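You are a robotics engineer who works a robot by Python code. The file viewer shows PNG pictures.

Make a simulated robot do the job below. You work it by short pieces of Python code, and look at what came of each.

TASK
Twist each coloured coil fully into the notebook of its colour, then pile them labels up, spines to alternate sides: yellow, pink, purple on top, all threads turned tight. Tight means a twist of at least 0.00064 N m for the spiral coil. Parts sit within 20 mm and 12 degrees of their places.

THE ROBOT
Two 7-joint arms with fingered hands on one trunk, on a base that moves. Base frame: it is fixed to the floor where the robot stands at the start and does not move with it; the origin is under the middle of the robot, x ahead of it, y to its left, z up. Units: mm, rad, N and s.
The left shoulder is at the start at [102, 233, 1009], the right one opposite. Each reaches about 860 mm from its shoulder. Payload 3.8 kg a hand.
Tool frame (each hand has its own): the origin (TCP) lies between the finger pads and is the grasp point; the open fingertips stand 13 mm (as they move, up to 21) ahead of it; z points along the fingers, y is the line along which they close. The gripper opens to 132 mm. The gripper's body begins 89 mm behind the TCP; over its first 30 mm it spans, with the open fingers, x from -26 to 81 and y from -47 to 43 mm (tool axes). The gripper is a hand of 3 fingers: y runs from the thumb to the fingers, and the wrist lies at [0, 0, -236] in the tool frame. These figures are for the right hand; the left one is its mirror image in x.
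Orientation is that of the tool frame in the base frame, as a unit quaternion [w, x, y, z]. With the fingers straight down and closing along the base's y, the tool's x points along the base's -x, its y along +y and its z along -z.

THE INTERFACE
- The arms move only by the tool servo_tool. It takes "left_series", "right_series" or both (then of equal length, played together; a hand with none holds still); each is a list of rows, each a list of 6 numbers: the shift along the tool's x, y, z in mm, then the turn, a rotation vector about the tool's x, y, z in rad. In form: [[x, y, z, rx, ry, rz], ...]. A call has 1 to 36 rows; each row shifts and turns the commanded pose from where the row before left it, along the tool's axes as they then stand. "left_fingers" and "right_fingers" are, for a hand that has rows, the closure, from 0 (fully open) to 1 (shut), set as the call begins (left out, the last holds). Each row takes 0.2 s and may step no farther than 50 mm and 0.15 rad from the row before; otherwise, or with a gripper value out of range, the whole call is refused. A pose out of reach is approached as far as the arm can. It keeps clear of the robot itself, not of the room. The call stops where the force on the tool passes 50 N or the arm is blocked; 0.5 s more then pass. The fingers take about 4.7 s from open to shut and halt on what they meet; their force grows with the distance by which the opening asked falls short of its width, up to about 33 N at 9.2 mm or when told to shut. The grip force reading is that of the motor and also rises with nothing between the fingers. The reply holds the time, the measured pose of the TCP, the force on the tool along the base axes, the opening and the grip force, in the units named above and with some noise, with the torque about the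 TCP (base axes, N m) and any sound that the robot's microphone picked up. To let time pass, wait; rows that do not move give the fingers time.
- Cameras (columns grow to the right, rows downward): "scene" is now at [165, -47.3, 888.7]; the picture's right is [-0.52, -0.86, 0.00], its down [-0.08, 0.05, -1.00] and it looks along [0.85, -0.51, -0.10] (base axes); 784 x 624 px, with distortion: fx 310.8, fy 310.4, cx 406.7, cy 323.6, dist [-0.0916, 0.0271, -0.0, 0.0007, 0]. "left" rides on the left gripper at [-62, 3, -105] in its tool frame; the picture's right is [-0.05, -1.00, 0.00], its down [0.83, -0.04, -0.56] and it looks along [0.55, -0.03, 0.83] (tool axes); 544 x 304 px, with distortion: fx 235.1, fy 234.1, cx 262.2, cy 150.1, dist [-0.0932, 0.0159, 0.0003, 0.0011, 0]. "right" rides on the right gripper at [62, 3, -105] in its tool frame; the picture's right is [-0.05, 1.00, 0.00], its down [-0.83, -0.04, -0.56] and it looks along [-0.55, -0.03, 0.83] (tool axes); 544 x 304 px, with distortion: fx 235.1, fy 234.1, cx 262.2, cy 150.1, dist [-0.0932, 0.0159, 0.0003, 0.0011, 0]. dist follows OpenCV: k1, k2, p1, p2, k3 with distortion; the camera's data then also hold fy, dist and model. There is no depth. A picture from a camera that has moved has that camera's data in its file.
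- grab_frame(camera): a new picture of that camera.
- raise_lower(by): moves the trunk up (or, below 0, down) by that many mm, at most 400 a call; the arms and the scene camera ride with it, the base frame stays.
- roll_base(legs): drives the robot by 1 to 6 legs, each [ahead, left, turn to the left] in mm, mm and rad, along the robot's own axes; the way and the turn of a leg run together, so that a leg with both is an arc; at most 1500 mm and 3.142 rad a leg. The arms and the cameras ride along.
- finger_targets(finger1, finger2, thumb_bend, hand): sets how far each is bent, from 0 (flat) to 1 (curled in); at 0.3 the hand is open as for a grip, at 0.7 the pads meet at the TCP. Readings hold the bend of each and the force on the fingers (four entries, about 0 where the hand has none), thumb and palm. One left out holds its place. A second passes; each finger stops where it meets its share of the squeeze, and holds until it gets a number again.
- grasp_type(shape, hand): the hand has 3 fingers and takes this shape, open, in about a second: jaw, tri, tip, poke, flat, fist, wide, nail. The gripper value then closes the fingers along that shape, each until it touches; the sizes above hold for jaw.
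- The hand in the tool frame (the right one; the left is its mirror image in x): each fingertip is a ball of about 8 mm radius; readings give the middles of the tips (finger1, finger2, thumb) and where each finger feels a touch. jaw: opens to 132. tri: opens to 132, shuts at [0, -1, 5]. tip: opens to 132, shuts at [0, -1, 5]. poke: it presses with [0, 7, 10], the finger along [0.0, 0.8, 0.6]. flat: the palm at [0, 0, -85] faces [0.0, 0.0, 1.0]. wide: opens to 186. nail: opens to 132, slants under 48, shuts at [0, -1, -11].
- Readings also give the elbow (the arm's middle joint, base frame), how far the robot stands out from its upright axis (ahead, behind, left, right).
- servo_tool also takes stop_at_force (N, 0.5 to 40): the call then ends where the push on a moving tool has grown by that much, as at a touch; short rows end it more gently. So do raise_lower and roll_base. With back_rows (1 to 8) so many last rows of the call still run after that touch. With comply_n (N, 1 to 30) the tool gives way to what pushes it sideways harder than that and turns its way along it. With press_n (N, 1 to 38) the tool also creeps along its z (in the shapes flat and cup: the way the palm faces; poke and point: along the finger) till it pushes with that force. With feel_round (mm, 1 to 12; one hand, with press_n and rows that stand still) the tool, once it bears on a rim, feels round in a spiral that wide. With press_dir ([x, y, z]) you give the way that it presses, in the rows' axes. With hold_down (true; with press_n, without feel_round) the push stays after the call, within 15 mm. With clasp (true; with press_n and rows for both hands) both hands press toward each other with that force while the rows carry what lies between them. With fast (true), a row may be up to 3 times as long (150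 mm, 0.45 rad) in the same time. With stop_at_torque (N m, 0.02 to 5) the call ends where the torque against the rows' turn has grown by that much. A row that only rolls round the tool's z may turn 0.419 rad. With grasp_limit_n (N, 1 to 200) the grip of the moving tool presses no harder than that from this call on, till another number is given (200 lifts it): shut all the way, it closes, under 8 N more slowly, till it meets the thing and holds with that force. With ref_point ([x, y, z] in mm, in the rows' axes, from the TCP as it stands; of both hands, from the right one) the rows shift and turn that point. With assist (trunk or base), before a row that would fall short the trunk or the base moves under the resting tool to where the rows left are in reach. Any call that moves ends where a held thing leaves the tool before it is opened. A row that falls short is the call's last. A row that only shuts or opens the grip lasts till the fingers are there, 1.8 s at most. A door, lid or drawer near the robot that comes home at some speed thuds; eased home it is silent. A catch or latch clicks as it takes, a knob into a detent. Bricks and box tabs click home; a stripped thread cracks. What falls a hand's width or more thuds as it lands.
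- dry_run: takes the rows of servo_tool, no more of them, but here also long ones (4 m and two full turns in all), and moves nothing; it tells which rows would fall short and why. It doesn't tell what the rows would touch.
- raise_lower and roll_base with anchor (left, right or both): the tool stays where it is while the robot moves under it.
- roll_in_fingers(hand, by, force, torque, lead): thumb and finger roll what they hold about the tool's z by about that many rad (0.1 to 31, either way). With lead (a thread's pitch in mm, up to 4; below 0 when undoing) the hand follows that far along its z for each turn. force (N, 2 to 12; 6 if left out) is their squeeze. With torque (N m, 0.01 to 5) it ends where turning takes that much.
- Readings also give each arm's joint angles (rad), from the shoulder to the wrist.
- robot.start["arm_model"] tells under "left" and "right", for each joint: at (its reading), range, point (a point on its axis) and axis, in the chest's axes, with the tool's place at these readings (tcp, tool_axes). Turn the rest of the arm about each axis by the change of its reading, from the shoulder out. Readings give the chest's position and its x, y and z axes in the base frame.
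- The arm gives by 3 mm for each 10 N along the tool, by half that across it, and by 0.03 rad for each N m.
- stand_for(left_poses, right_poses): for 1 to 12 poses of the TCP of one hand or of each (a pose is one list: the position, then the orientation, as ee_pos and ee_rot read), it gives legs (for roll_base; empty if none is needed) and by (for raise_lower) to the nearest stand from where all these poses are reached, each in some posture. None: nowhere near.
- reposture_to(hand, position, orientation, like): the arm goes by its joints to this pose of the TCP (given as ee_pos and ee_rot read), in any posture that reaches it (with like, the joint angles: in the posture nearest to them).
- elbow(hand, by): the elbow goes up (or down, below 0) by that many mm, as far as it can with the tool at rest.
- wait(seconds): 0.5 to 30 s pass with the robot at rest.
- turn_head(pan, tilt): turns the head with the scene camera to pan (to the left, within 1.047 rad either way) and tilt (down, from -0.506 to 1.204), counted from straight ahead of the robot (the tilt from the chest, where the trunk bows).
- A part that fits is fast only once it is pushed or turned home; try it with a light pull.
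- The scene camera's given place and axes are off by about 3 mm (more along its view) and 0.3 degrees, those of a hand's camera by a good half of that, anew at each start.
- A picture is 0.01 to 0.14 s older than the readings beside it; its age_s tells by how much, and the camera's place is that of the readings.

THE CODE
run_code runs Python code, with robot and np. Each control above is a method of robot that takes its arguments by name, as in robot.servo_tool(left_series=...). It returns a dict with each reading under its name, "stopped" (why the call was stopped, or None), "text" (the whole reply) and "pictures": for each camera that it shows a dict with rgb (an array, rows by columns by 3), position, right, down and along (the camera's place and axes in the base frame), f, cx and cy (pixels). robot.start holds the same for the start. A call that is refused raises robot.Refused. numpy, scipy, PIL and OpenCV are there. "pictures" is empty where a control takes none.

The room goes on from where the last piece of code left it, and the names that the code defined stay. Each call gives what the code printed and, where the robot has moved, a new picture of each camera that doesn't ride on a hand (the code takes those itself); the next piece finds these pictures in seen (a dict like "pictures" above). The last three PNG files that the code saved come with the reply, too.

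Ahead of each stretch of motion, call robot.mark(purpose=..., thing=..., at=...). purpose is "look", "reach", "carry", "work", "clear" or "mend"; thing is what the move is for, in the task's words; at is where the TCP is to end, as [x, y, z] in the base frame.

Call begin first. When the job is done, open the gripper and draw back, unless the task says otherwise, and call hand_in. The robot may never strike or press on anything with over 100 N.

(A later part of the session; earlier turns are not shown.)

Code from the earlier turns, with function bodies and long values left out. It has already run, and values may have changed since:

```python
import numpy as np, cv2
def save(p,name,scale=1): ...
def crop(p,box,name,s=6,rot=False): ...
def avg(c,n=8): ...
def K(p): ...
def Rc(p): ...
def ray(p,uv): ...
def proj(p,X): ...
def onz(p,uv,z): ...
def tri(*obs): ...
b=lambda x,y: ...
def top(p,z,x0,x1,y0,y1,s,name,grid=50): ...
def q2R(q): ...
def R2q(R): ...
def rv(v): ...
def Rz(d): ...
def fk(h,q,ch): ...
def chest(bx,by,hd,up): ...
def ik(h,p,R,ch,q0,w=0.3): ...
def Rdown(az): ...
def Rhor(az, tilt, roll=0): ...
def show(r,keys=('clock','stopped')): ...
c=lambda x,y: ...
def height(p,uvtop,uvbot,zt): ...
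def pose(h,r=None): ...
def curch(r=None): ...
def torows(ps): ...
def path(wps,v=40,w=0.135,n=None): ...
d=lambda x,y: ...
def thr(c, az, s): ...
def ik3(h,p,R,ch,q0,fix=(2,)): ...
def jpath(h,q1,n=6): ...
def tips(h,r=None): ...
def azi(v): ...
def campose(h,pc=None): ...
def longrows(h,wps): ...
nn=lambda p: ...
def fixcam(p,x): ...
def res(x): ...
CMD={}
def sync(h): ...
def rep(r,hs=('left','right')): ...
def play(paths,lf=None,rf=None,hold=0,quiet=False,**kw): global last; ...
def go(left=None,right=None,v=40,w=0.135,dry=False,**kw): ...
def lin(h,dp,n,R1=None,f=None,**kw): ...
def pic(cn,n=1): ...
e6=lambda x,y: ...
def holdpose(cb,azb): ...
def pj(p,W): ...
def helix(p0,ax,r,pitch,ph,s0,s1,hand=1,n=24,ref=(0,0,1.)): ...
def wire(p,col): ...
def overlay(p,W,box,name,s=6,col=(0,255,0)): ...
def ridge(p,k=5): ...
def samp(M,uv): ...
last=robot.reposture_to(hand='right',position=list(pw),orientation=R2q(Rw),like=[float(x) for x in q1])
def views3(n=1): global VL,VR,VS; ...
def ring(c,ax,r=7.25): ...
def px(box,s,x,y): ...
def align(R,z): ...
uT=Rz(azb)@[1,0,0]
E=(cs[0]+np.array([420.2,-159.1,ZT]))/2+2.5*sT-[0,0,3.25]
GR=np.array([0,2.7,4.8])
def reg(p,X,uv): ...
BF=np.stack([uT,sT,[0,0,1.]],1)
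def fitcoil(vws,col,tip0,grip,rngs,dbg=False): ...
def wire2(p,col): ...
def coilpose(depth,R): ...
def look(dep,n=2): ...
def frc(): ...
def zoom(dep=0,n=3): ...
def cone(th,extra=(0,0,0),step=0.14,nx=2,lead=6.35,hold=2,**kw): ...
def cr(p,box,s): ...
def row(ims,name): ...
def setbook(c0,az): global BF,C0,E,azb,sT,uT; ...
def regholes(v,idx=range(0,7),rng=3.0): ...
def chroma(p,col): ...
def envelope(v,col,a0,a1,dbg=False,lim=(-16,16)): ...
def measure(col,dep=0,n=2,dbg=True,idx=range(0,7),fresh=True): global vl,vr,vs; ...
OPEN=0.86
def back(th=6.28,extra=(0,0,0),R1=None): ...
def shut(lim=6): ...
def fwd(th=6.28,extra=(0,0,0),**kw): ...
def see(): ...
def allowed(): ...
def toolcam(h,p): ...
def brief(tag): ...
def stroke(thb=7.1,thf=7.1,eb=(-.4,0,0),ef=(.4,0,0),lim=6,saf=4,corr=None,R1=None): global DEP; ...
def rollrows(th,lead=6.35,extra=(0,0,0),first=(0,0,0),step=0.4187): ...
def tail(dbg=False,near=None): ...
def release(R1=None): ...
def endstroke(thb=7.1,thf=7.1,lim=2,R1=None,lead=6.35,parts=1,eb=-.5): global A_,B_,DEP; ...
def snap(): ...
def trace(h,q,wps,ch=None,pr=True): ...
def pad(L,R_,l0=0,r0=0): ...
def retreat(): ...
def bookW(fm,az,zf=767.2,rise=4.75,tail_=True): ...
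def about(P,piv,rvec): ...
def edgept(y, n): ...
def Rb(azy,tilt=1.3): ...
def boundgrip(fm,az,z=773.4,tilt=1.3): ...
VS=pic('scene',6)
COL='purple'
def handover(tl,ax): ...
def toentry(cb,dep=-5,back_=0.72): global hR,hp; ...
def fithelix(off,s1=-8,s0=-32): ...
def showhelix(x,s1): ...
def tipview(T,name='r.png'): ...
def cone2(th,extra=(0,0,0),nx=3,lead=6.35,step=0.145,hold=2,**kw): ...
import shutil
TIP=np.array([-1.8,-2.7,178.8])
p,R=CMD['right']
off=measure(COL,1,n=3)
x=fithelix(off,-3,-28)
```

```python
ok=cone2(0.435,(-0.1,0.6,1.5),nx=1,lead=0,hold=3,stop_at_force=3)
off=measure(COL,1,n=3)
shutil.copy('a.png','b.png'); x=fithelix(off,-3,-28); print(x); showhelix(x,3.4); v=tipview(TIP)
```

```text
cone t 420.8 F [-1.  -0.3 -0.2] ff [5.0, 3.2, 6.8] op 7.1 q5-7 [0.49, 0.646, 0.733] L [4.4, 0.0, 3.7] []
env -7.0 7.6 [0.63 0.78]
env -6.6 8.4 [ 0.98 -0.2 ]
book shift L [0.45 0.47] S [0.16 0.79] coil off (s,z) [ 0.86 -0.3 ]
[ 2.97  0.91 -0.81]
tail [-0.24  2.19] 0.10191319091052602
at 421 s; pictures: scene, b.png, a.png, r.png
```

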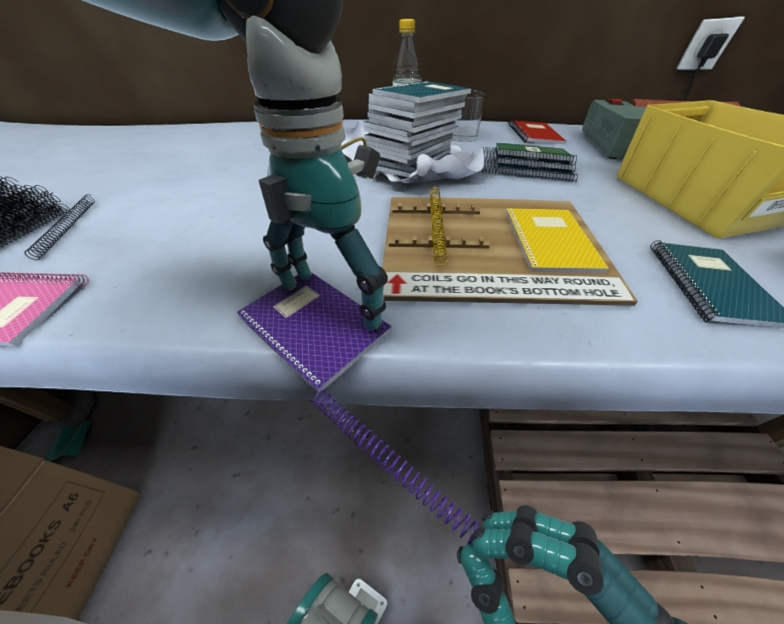

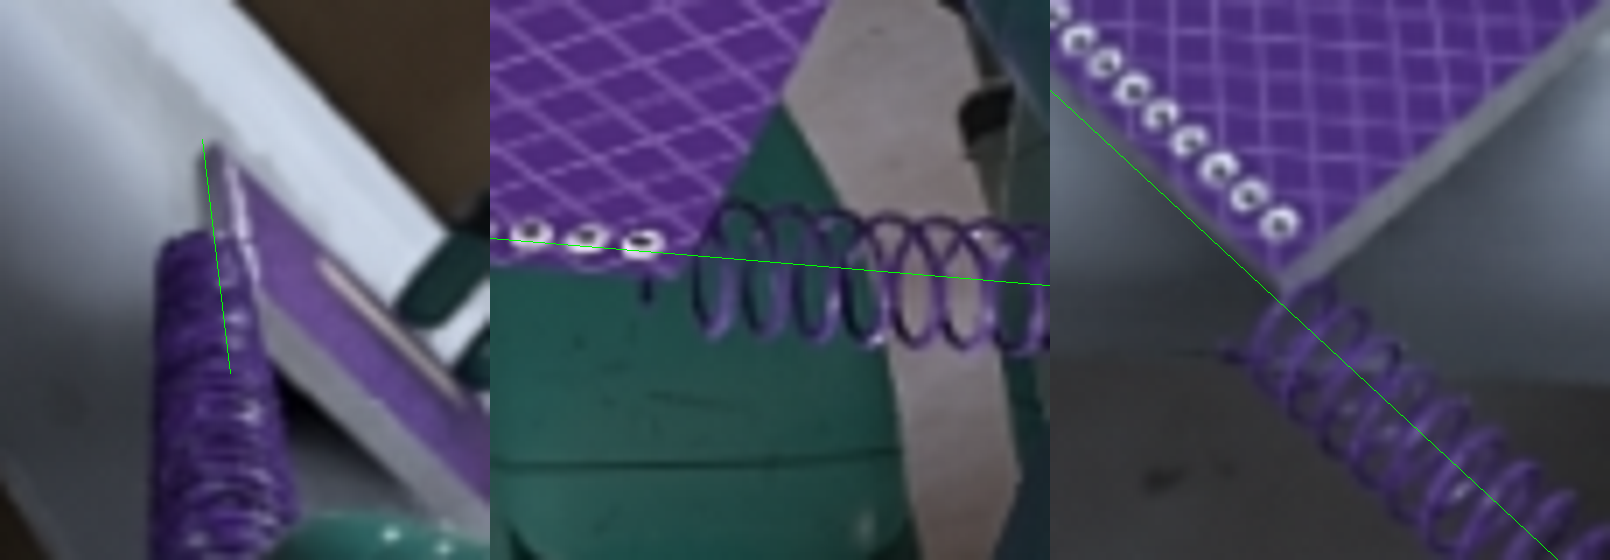

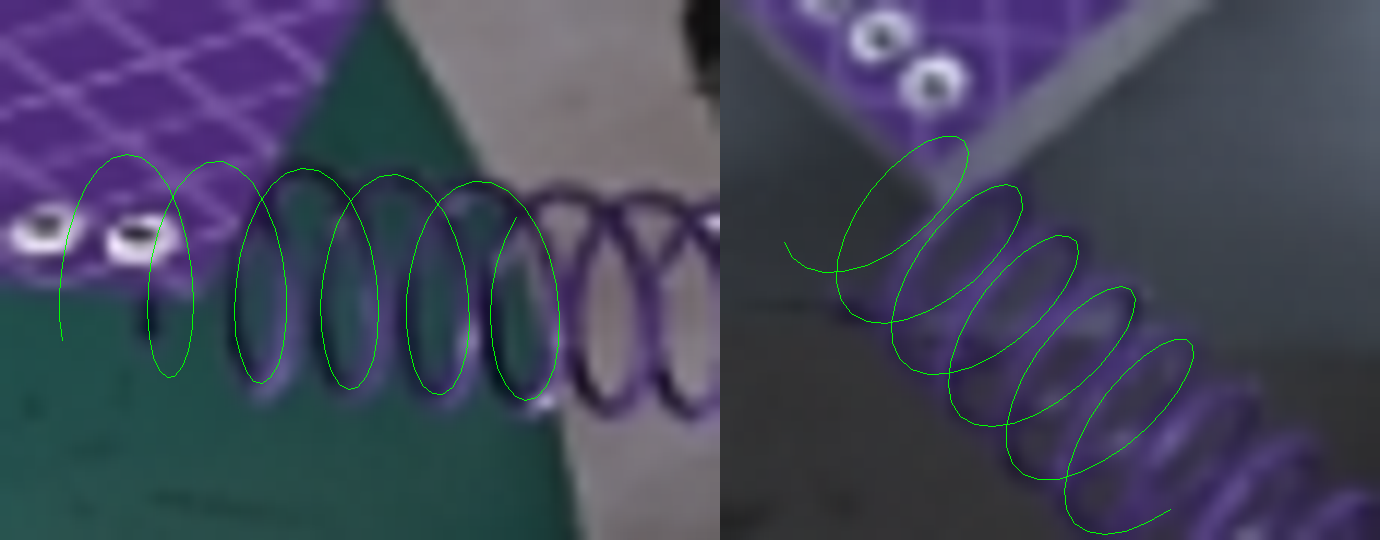

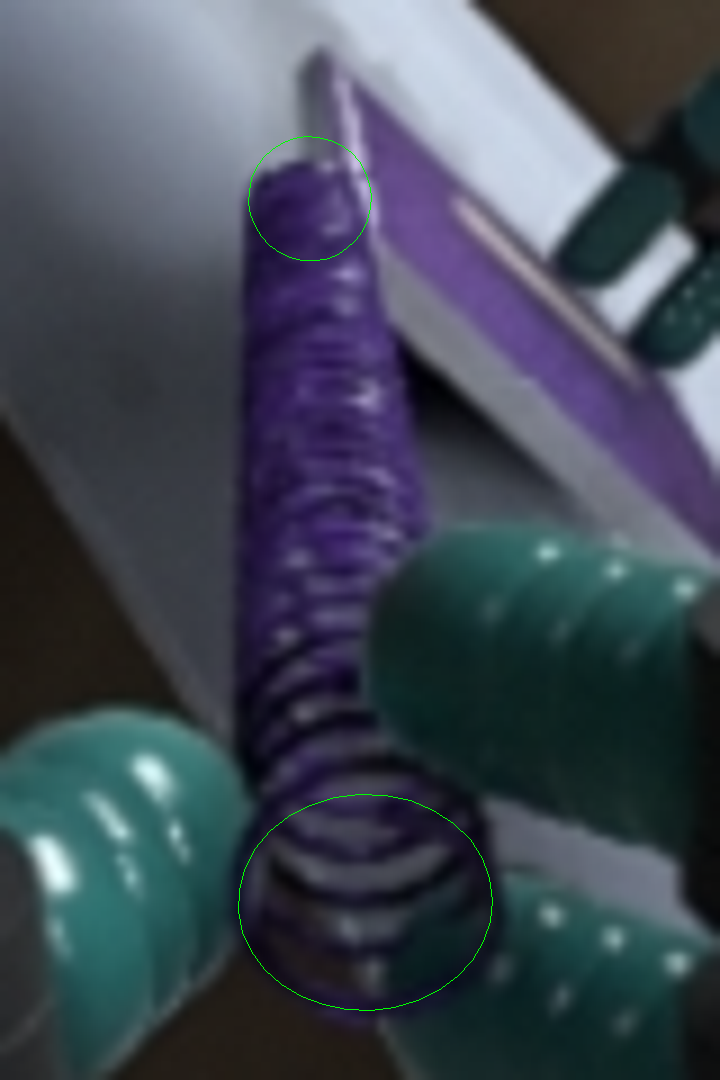

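```python
ok=cone2(1.6,(0,-0.8,0.4),nx=2,lead=0,hold=3,stop_at_force=3)
off=measure(COL,1,n=3)
shutil.copy('a.png','b.png'); x=fithelix(off,-3,-28); print(x,allowed()); showhelix(x,-1.3)
```

```text
cone t 424.0 F [-0.4 -0.   0.1] ff [5.1, 3.3, 6.5] op 7.1 q5-7 [0.923, 0.74, 1.997] L [6.1, 0.0, 0.6] []
env -4.2 9.8 [0.63 0.78]
env -4.4 10.8 [ 0.98 -0.2 ]
book shift L [0.66 0.35] S [0.29 0.72] coil off (s,z) [3.44 0.83]
[1.23 3.34 0.05] (1.222, -6.283)
at 424 s; pictures: scene, b.png, a.png
```

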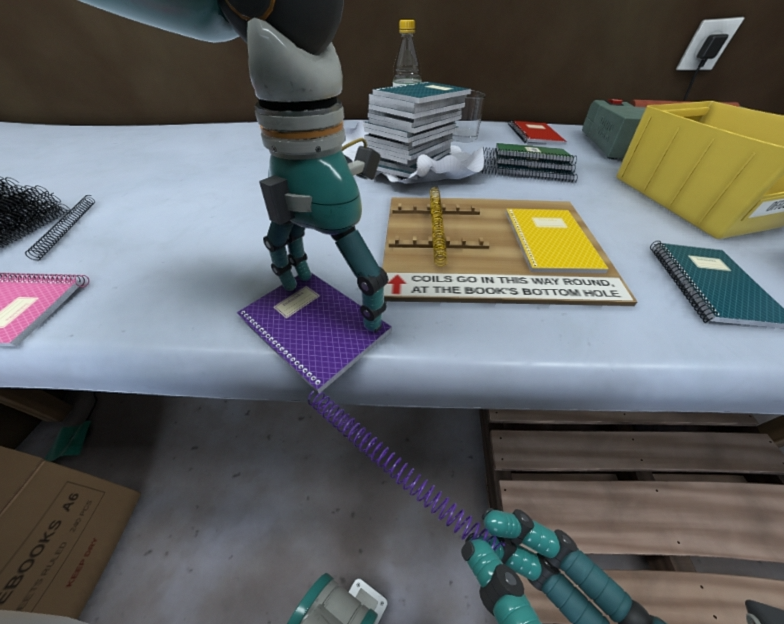

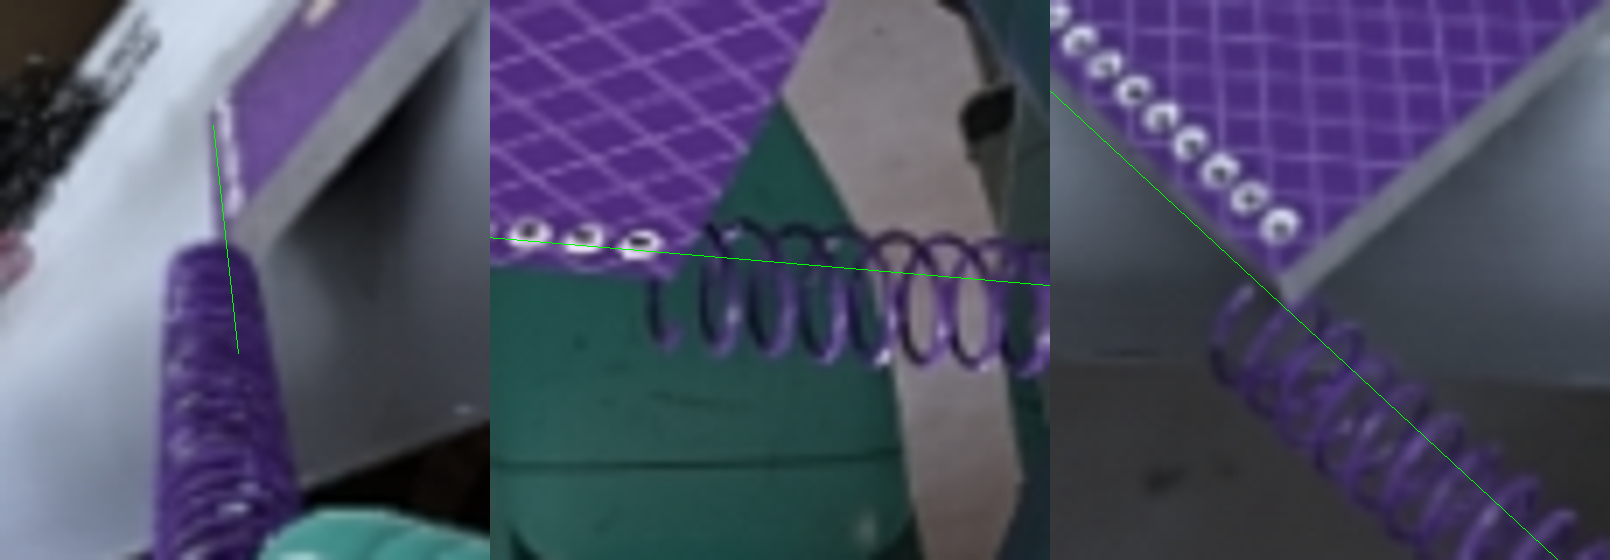

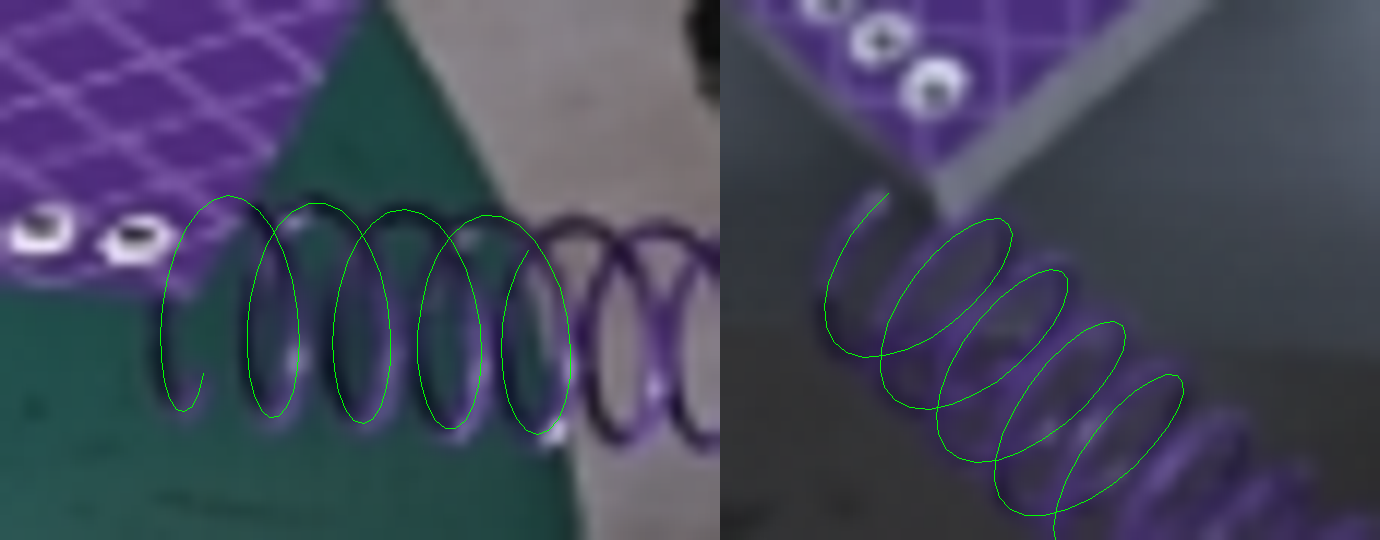

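```python
TIP=np.array([-3.7,-3.0,178.8])
def meas2(s1=None,n=3):
    off=measure(COL,1,n=n,dbg=False); shutil.copy('a.png','b.png'); x=fithelix(off,-3,-28); o=(off+x[1:])/2; print('off',o,'axial',x[0].round(2))
    if s1 is not None: showhelix(x,s1)
    return o,x[0]
ok=lin('right',BF@[0.4,-3.4,-0.45],2,hold=3,quiet=True); brief('ctr')
o,a=meas2()
ok=cone2(0.29,(0.3,-o[0],-o[1]),nx=1,lead=0,hold=3,stop_at_force=3)
o,a=meas2(-1.0)
```

```text
ctr t 425.1 F [-0.7  0.1  0.2] ff [5.1, 3.3, 6.6] op 7.1 q5-7 [0.922, 0.742, 2.005] L [4.8, 0.0, 2.5] []
book shift L [0.85 0.5 ] S [0.55 0.76] coil off (s,z) [ 1.54 -0.46]
off [ 1.4  -0.62] axial 1.02
cone t 426.3 F [-0.2 -0.3 -0.2] ff [5.1, 3.2, 6.5] op 7.1 q5-7 [0.99, 0.778, 2.248] L [4.9, 0.0, 2.6] []
book shift L [0.83 0.52] S [0.47 0.83] coil off (s,z) [-1.74  0.49]
off [-1.79  0.24] axial 0.86
at 426 s; pictures: scene, b.png, a.png
```

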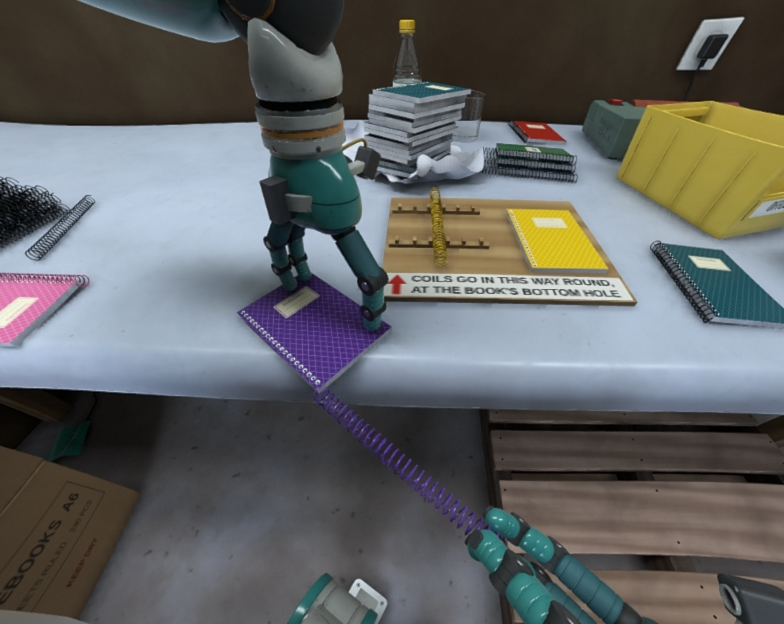

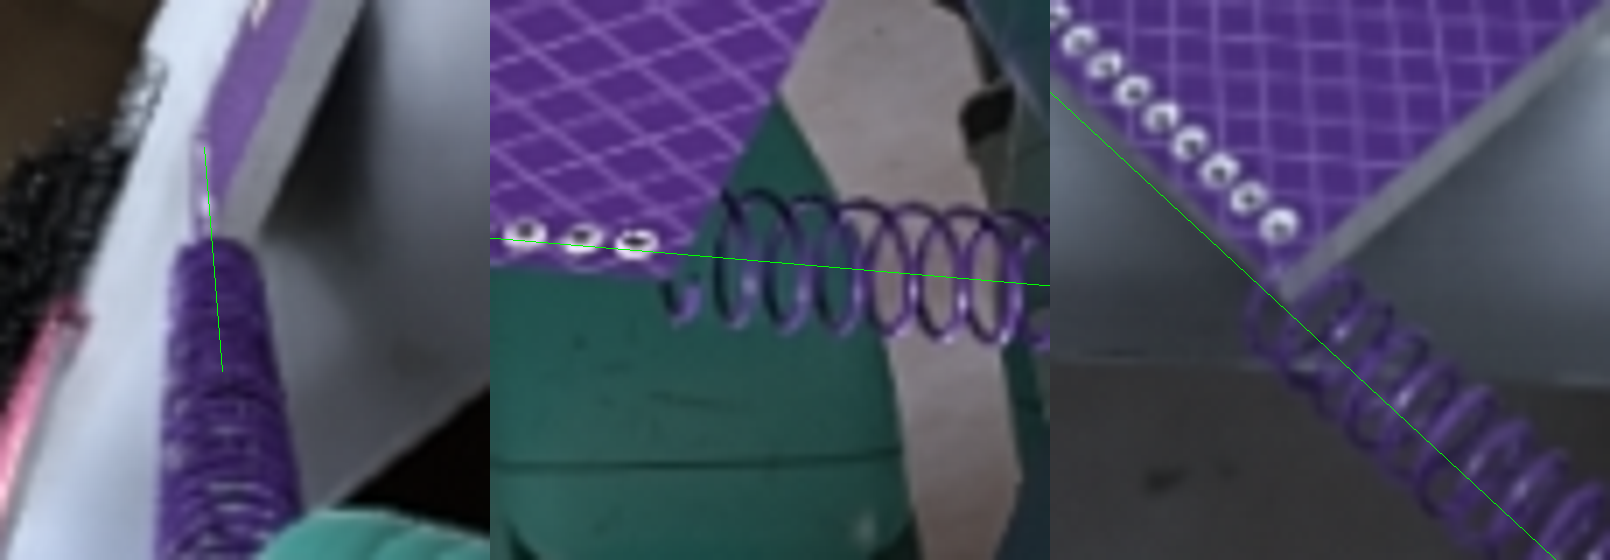

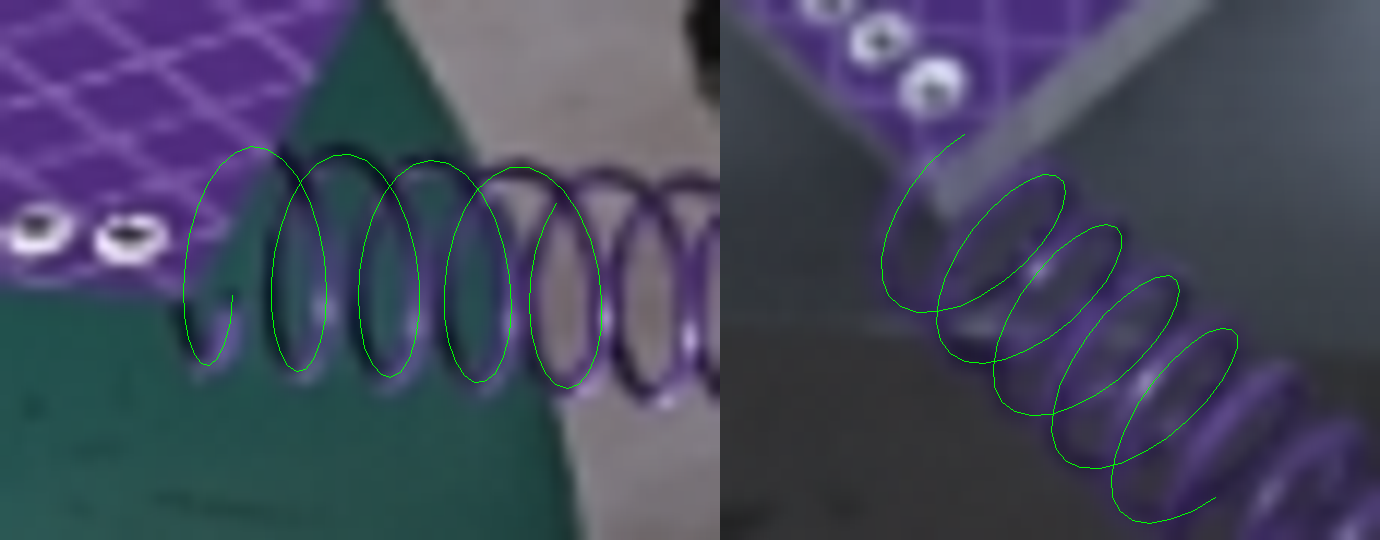

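```python
robot.mark(purpose='mend',thing='purple coil',at=[float(x) for x in CMD['right'][0]])
p,R=CMD['right']; ps=[(p,R),(p-1.8*uT,R)]+[(p-1.8*uT,R@rv([0,0,-6.65*i/16])) for i in range(1,17)]
ok=play({'right':ps},quiet=True); brief('back'); print(allowed())
t0=p+R@TIP+BF@[-0.6,1.0,-0.2]; p,R=CMD['right']
robot.mark(purpose='work',thing='purple coil',at=[float(x) for x in E-27*uT])
ok=ok and cone2(0.29,BF.T@(t0-p-R@TIP),nx=2,lead=0,hold=3,stop_at_force=3)
def push(): return -(uT@np.array(last.get('right_mean force',last['right_wrist_force'])))
def seek(nmax,th=0.58,F=1.0):
    global o,a
    o,a=meas2(); hist=[a]; cum=0
    for k in range(nmax):
        adv=float(np.clip((F-push())*0.8,-0.3,0.9))
        if np.linalg.norm(o)>5 or not cone2(th,(adv,-.7*o[0],-.7*o[1]),nx=1,lead=0,hold=3,stop_at_force=3): return False
        o,a=meas2(); hist.append(a); cum+=th; print('  step',k,'cum',round(cum,2),'adv',round(adv,2),'push',round(push(),2),'axial',np.round(hist,2))
        if k>=2 and adv>0.25 and push()<0.6 and abs(hist[-1]-hist[-3])<0.45: return True
    return False
if ok: print(seek(5))
```

```text
back t 430.2 F [ 0.3 -0.7  0.1] ff [5.1, 3.2, 6.3] op 7.1 q5-7 [-1.051, 0.813, -2.796] L [5.0, 0.1, 2.6] []
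(6.283, -0.349)
cone t 431.3 F [0.1 0.1 0.3] ff [5.2, 3.2, 6.4] op 7.1 q5-7 [-0.995, 0.777, -2.539] L [4.3, 0.0, 2.6] []
book shift L [0.82 0.37] S [0.39 0.81] coil off (s,z) [ 0.48 -0.64]
off [ 0.42 -0.75] axial 1.08
cone t 432.9 F [-0.1 -0.2 -0. ] ff [5.1, 3.2, 6.3] op 7.1 q5-7 [-0.859, 0.677, -2.039] L [5.4, 0.0, 1.5] []
book shift L [ 1.72 -0.42] S [0.41 0.76] coil off (s,z) [-0.74  1.36]
off [-0.72  1.1 ] axial 0.79
  step 0 cum 0.58 adv 0.9 push 0.12 axial [1.08 0.79]
cone t 434.7 F [-0.2 -0.1 -0. ] ff [5.0, 3.1, 6.4] op 7.1 q5-7 [-0.705, 0.613, -1.562] L [5.6, 0.0, 2.0] []
book shift L [ 1.76 -0.09] S [0.51 0.76] coil off (s,z) [-0.61  0.49]
off [-0.63  0.31] axial 0.77
  step 1 cum 1.16 adv 0.7 push 0.24 axial [1.08 0.79 0.77]
cone t 436.3 F [-0.1  0.3  0.1] ff [5.2, 3.1, 6.5] op 7.1 q5-7 [-0.522, 0.574, -1.121] L [4.7, 0.0, 2.4] []
book shift L [ 1.69 -0.56] S [0.52 0.76] coil off (s,z) [-0.62 -0.53]
off [-0.53 -0.94] axial 1.33
  step 2 cum 1.74 adv 0.61 push 0.08 axial [1.08 0.79 0.77 1.33]
cone t 437.9 F [-0.1  0.2 -0.2] ff [5.1, 3.1, 6.6] op 7.1 q5-7 [-0.279, 0.559, -0.733] L [4.8, 0.1, 1.9] []
book shift L [-2.79  0.7 ] S [0.54 0.66] coil off (s,z) [ 0.51 -0.02]
off [ 0.55 -0.15] axial 1.38
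  step 3 cum 2.32 adv 0.74 push 0.06 axial [1.08 0.79 0.77 1.33 1.38]
cone t 439.5 F [-0.1  0.1  0.2] ff [5.1, 3.0, 6.5] op 7.1 q5-7 [-0.072, 0.576, -0.332] L [4.7, 0.0, 2.1] []
book shift L [-2.91  0.68] S [0.54 0.66] coil off (s,z) [0.44 0.67]
off [0.41 0.42] axial 1.34
  step 4 cum 2.9 adv 0.75 push 0.08 axial [1.08 0.79 0.77 1.33 1.38 1.34]
True
at 440 s; pictures: scene, a.png, b.png
```

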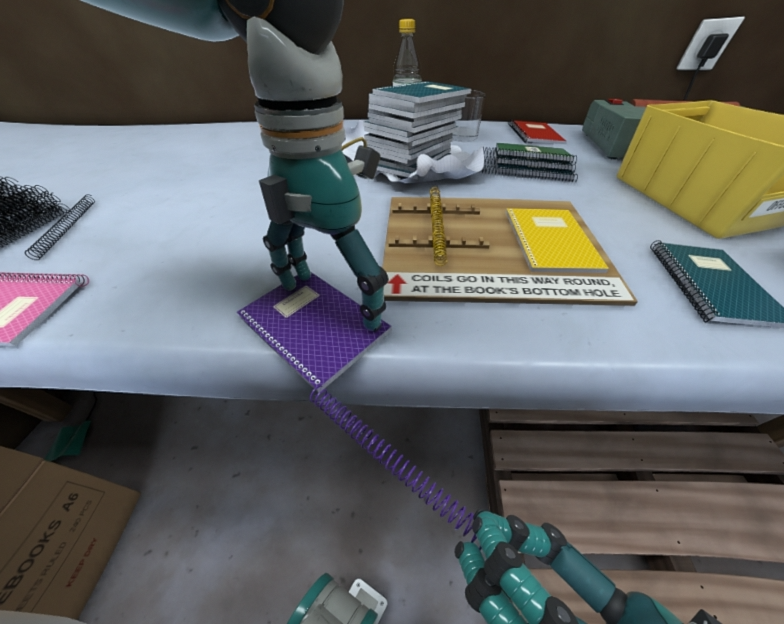

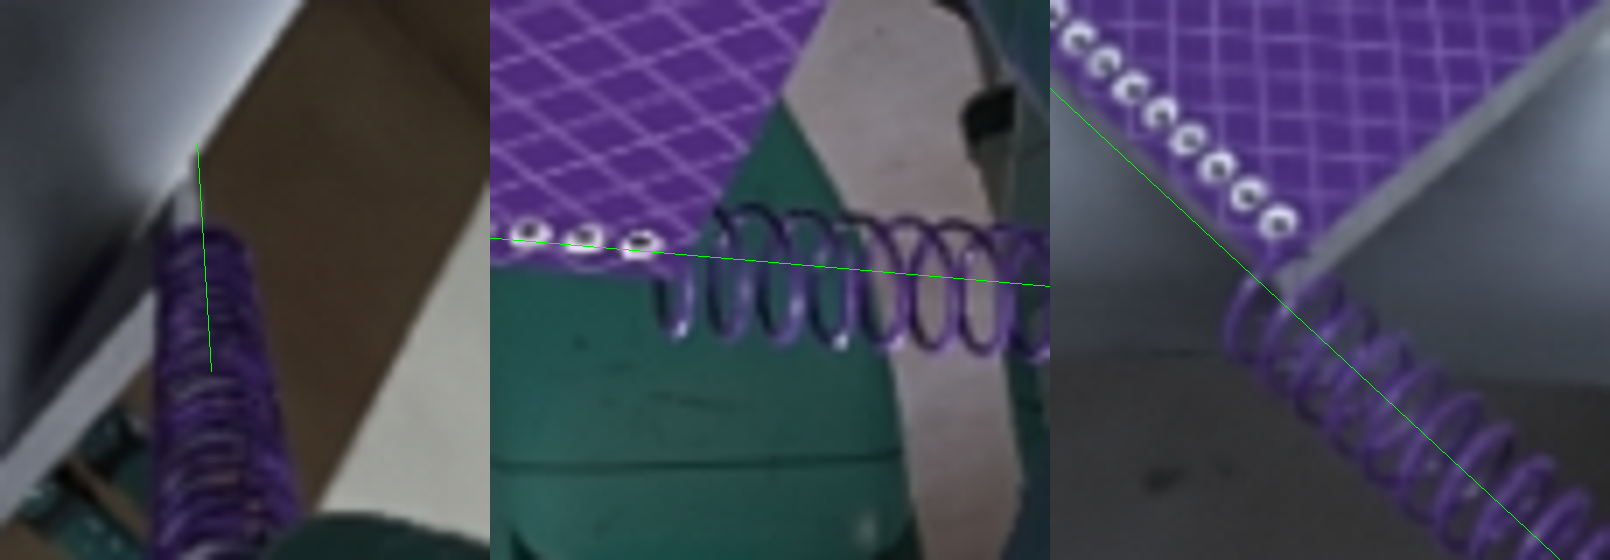

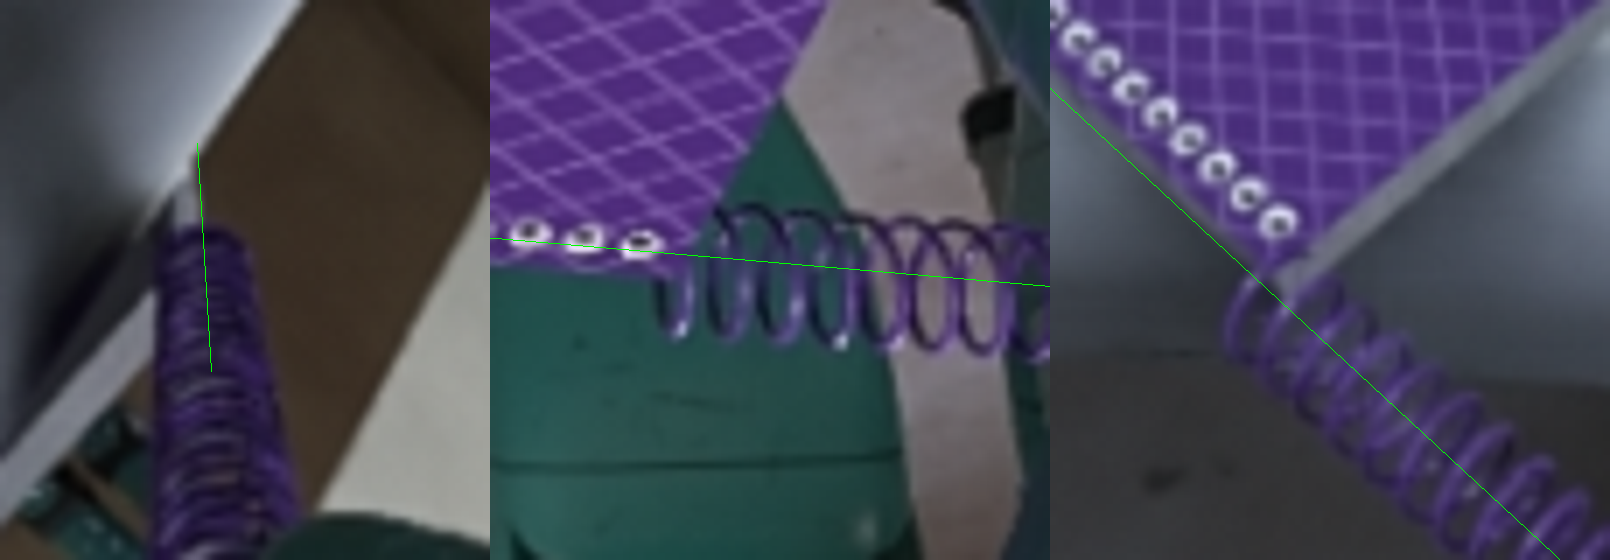

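```python
ok=cone2(4.1,(0.2,-0.3,-0.2),nx=2,hold=3,stop_at_force=3); print(allowed())
o,a=meas2(6.0); shutil.copy('a.png','c.png')
if ok and push()<1.2:
    p,R=CMD['right']; ok=play({'right':[(p,R),(p-1.3*uT,R),(p-2.6*uT,R)]},hold=3,quiet=True); brief('pull')
    o,a=meas2(6.0)
```

```text
cone t 446.1 F [ 0.9 -0.5 -0.2] ff [5.6, 3.7, 6.6] op 5.3 q5-7 [1.098, 0.82, 2.833] L [5.2, 0.0, 2.0] []
(0.175, -6.283)
book shift L [ 1.84 -0.67] S [-1.21 -0.86] coil off (s,z) [-0.28  0.61]
off [-0.19  0.45] axial 2.67
pull t 447.2 F [ 3.3 -1.3 -0.2] ff [5.7, 3.3, 6.4] op 5.3 q5-7 [1.094, 0.822, 2.831] L [5.3, 0.1, 1.8] []
book shift L [ 0.71 -0.91] S [-2.3  -1.04] coil off (s,z) [0.32 1.03]
off [0.29 0.73] axial 2.66
at 447 s; pictures: scene, c.png, b.png, a.png
```

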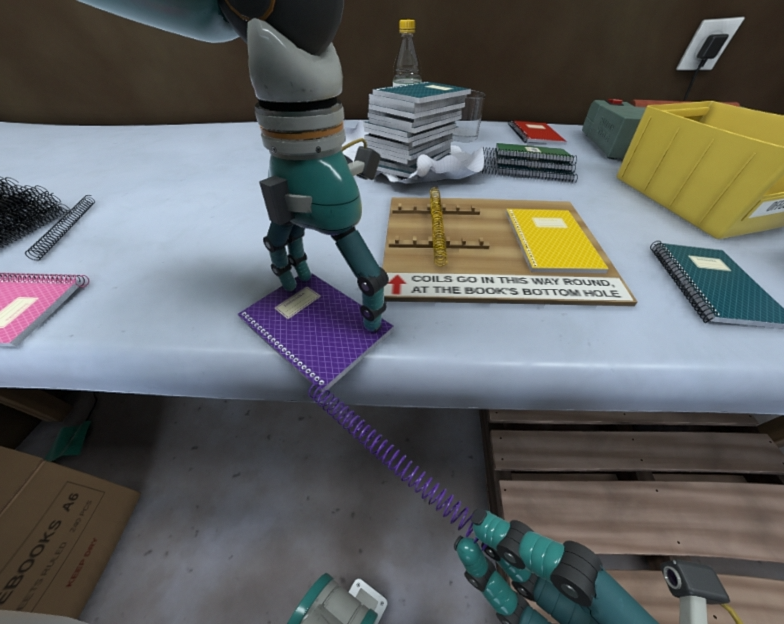

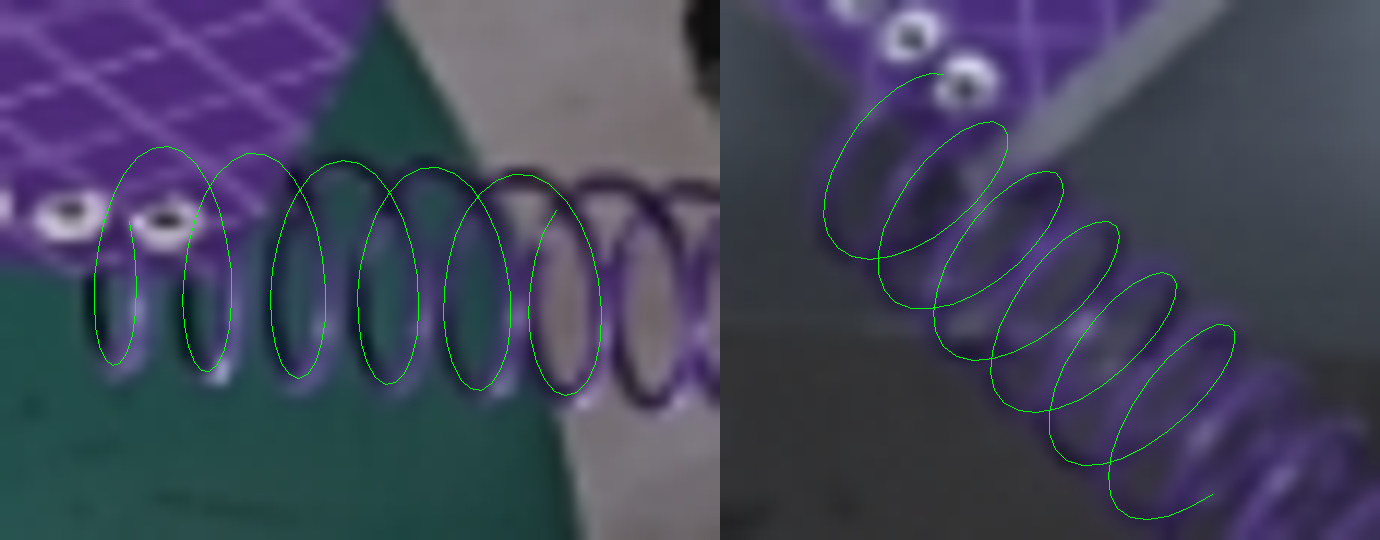

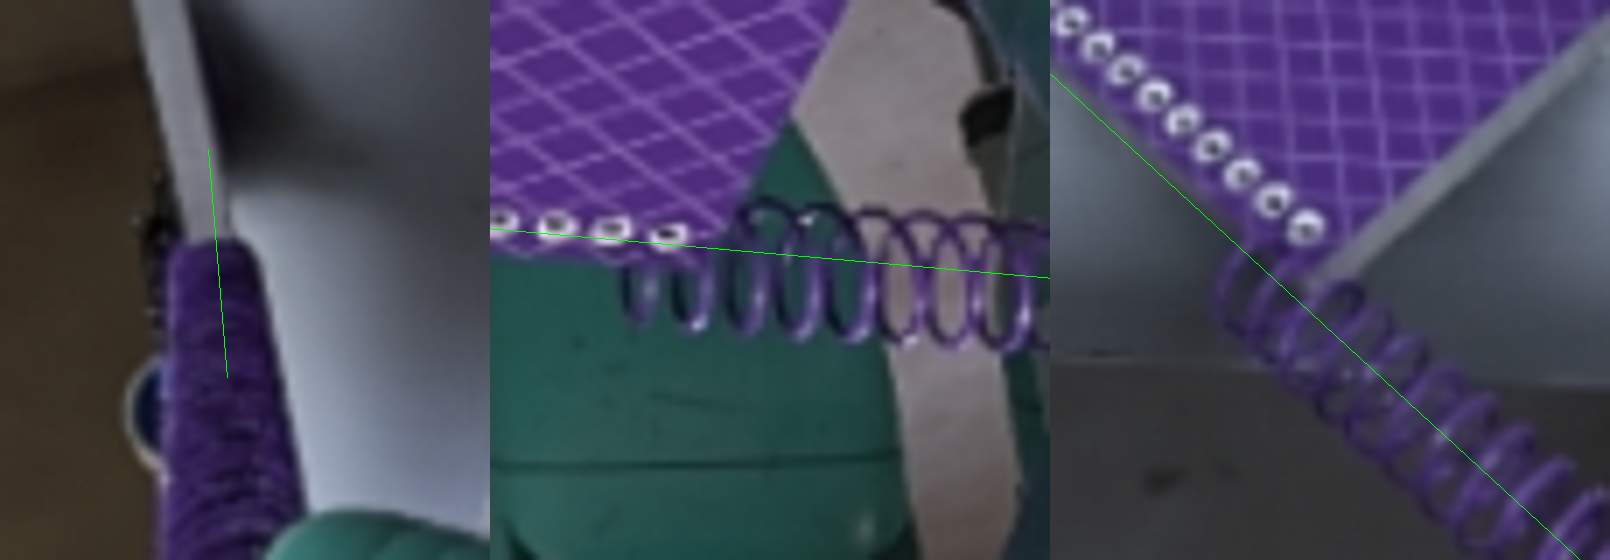

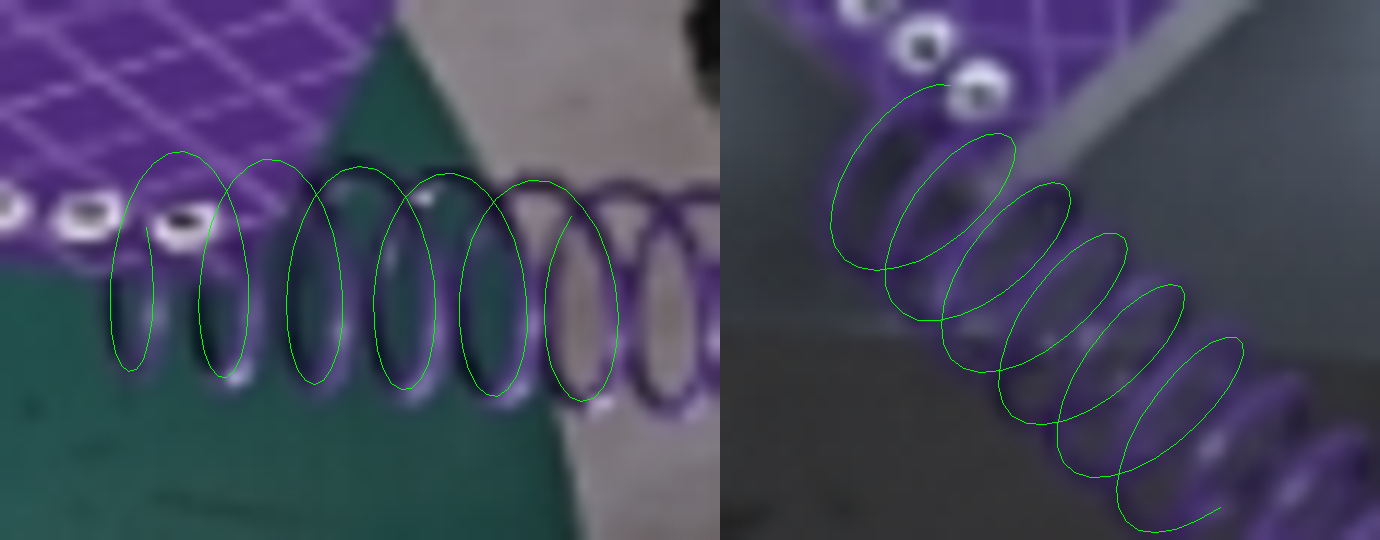

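```python
x0,_=tail()
p,R=CMD['right']; ok=play({'right':[(p,R),(p+BF@[3.2,-0.8,0],R)]},quiet=True); brief('relax')
p,R=CMD['right']; ok=ok and play({'right':[(p,R)]*3},rf=OPEN,quiet=True); brief('open')
x1,s_=tail('r.png'); print(x0,x1,s_)
views3(2); crop(VS,(230,260,400,400),'c.png',7); overlay(VS,[np.array([E-180*uT,E+148*uT])],(220,260,560,600),'b.png',3)
p,R=CMD['right']; print(BF.T@(p+R@GR-E),BF.T@R); p2,R2=pose('right'); print(BF.T@(p2+R2@GR-E))
```

```text
relax t 447.7 F [-0.5 -0.9  0.4] ff [5.6, 3.8, 6.7] op 5.3 q5-7 [1.098, 0.819, 2.831] L [4.7, 0.0, 2.0] []
open t 449.1 F [-0.1 -0.2 -0.5] ff [0.0, 0.0, 0.0] op 17.3 q5-7 [1.098, 0.819, 2.831] L [5.4, 0.0, 1.6] []
[0.88 2.67] [1.4  4.15] 0.10273984832532017
[-164.     -0.21   -1.02] [[-0.02 -0.03  1.  ]
 [-0.99  0.16 -0.02]
 [-0.16 -0.99 -0.03]]
[-164.59   -0.37    1.55]
at 449 s; pictures: scene, r.png, c.png, b.png
```

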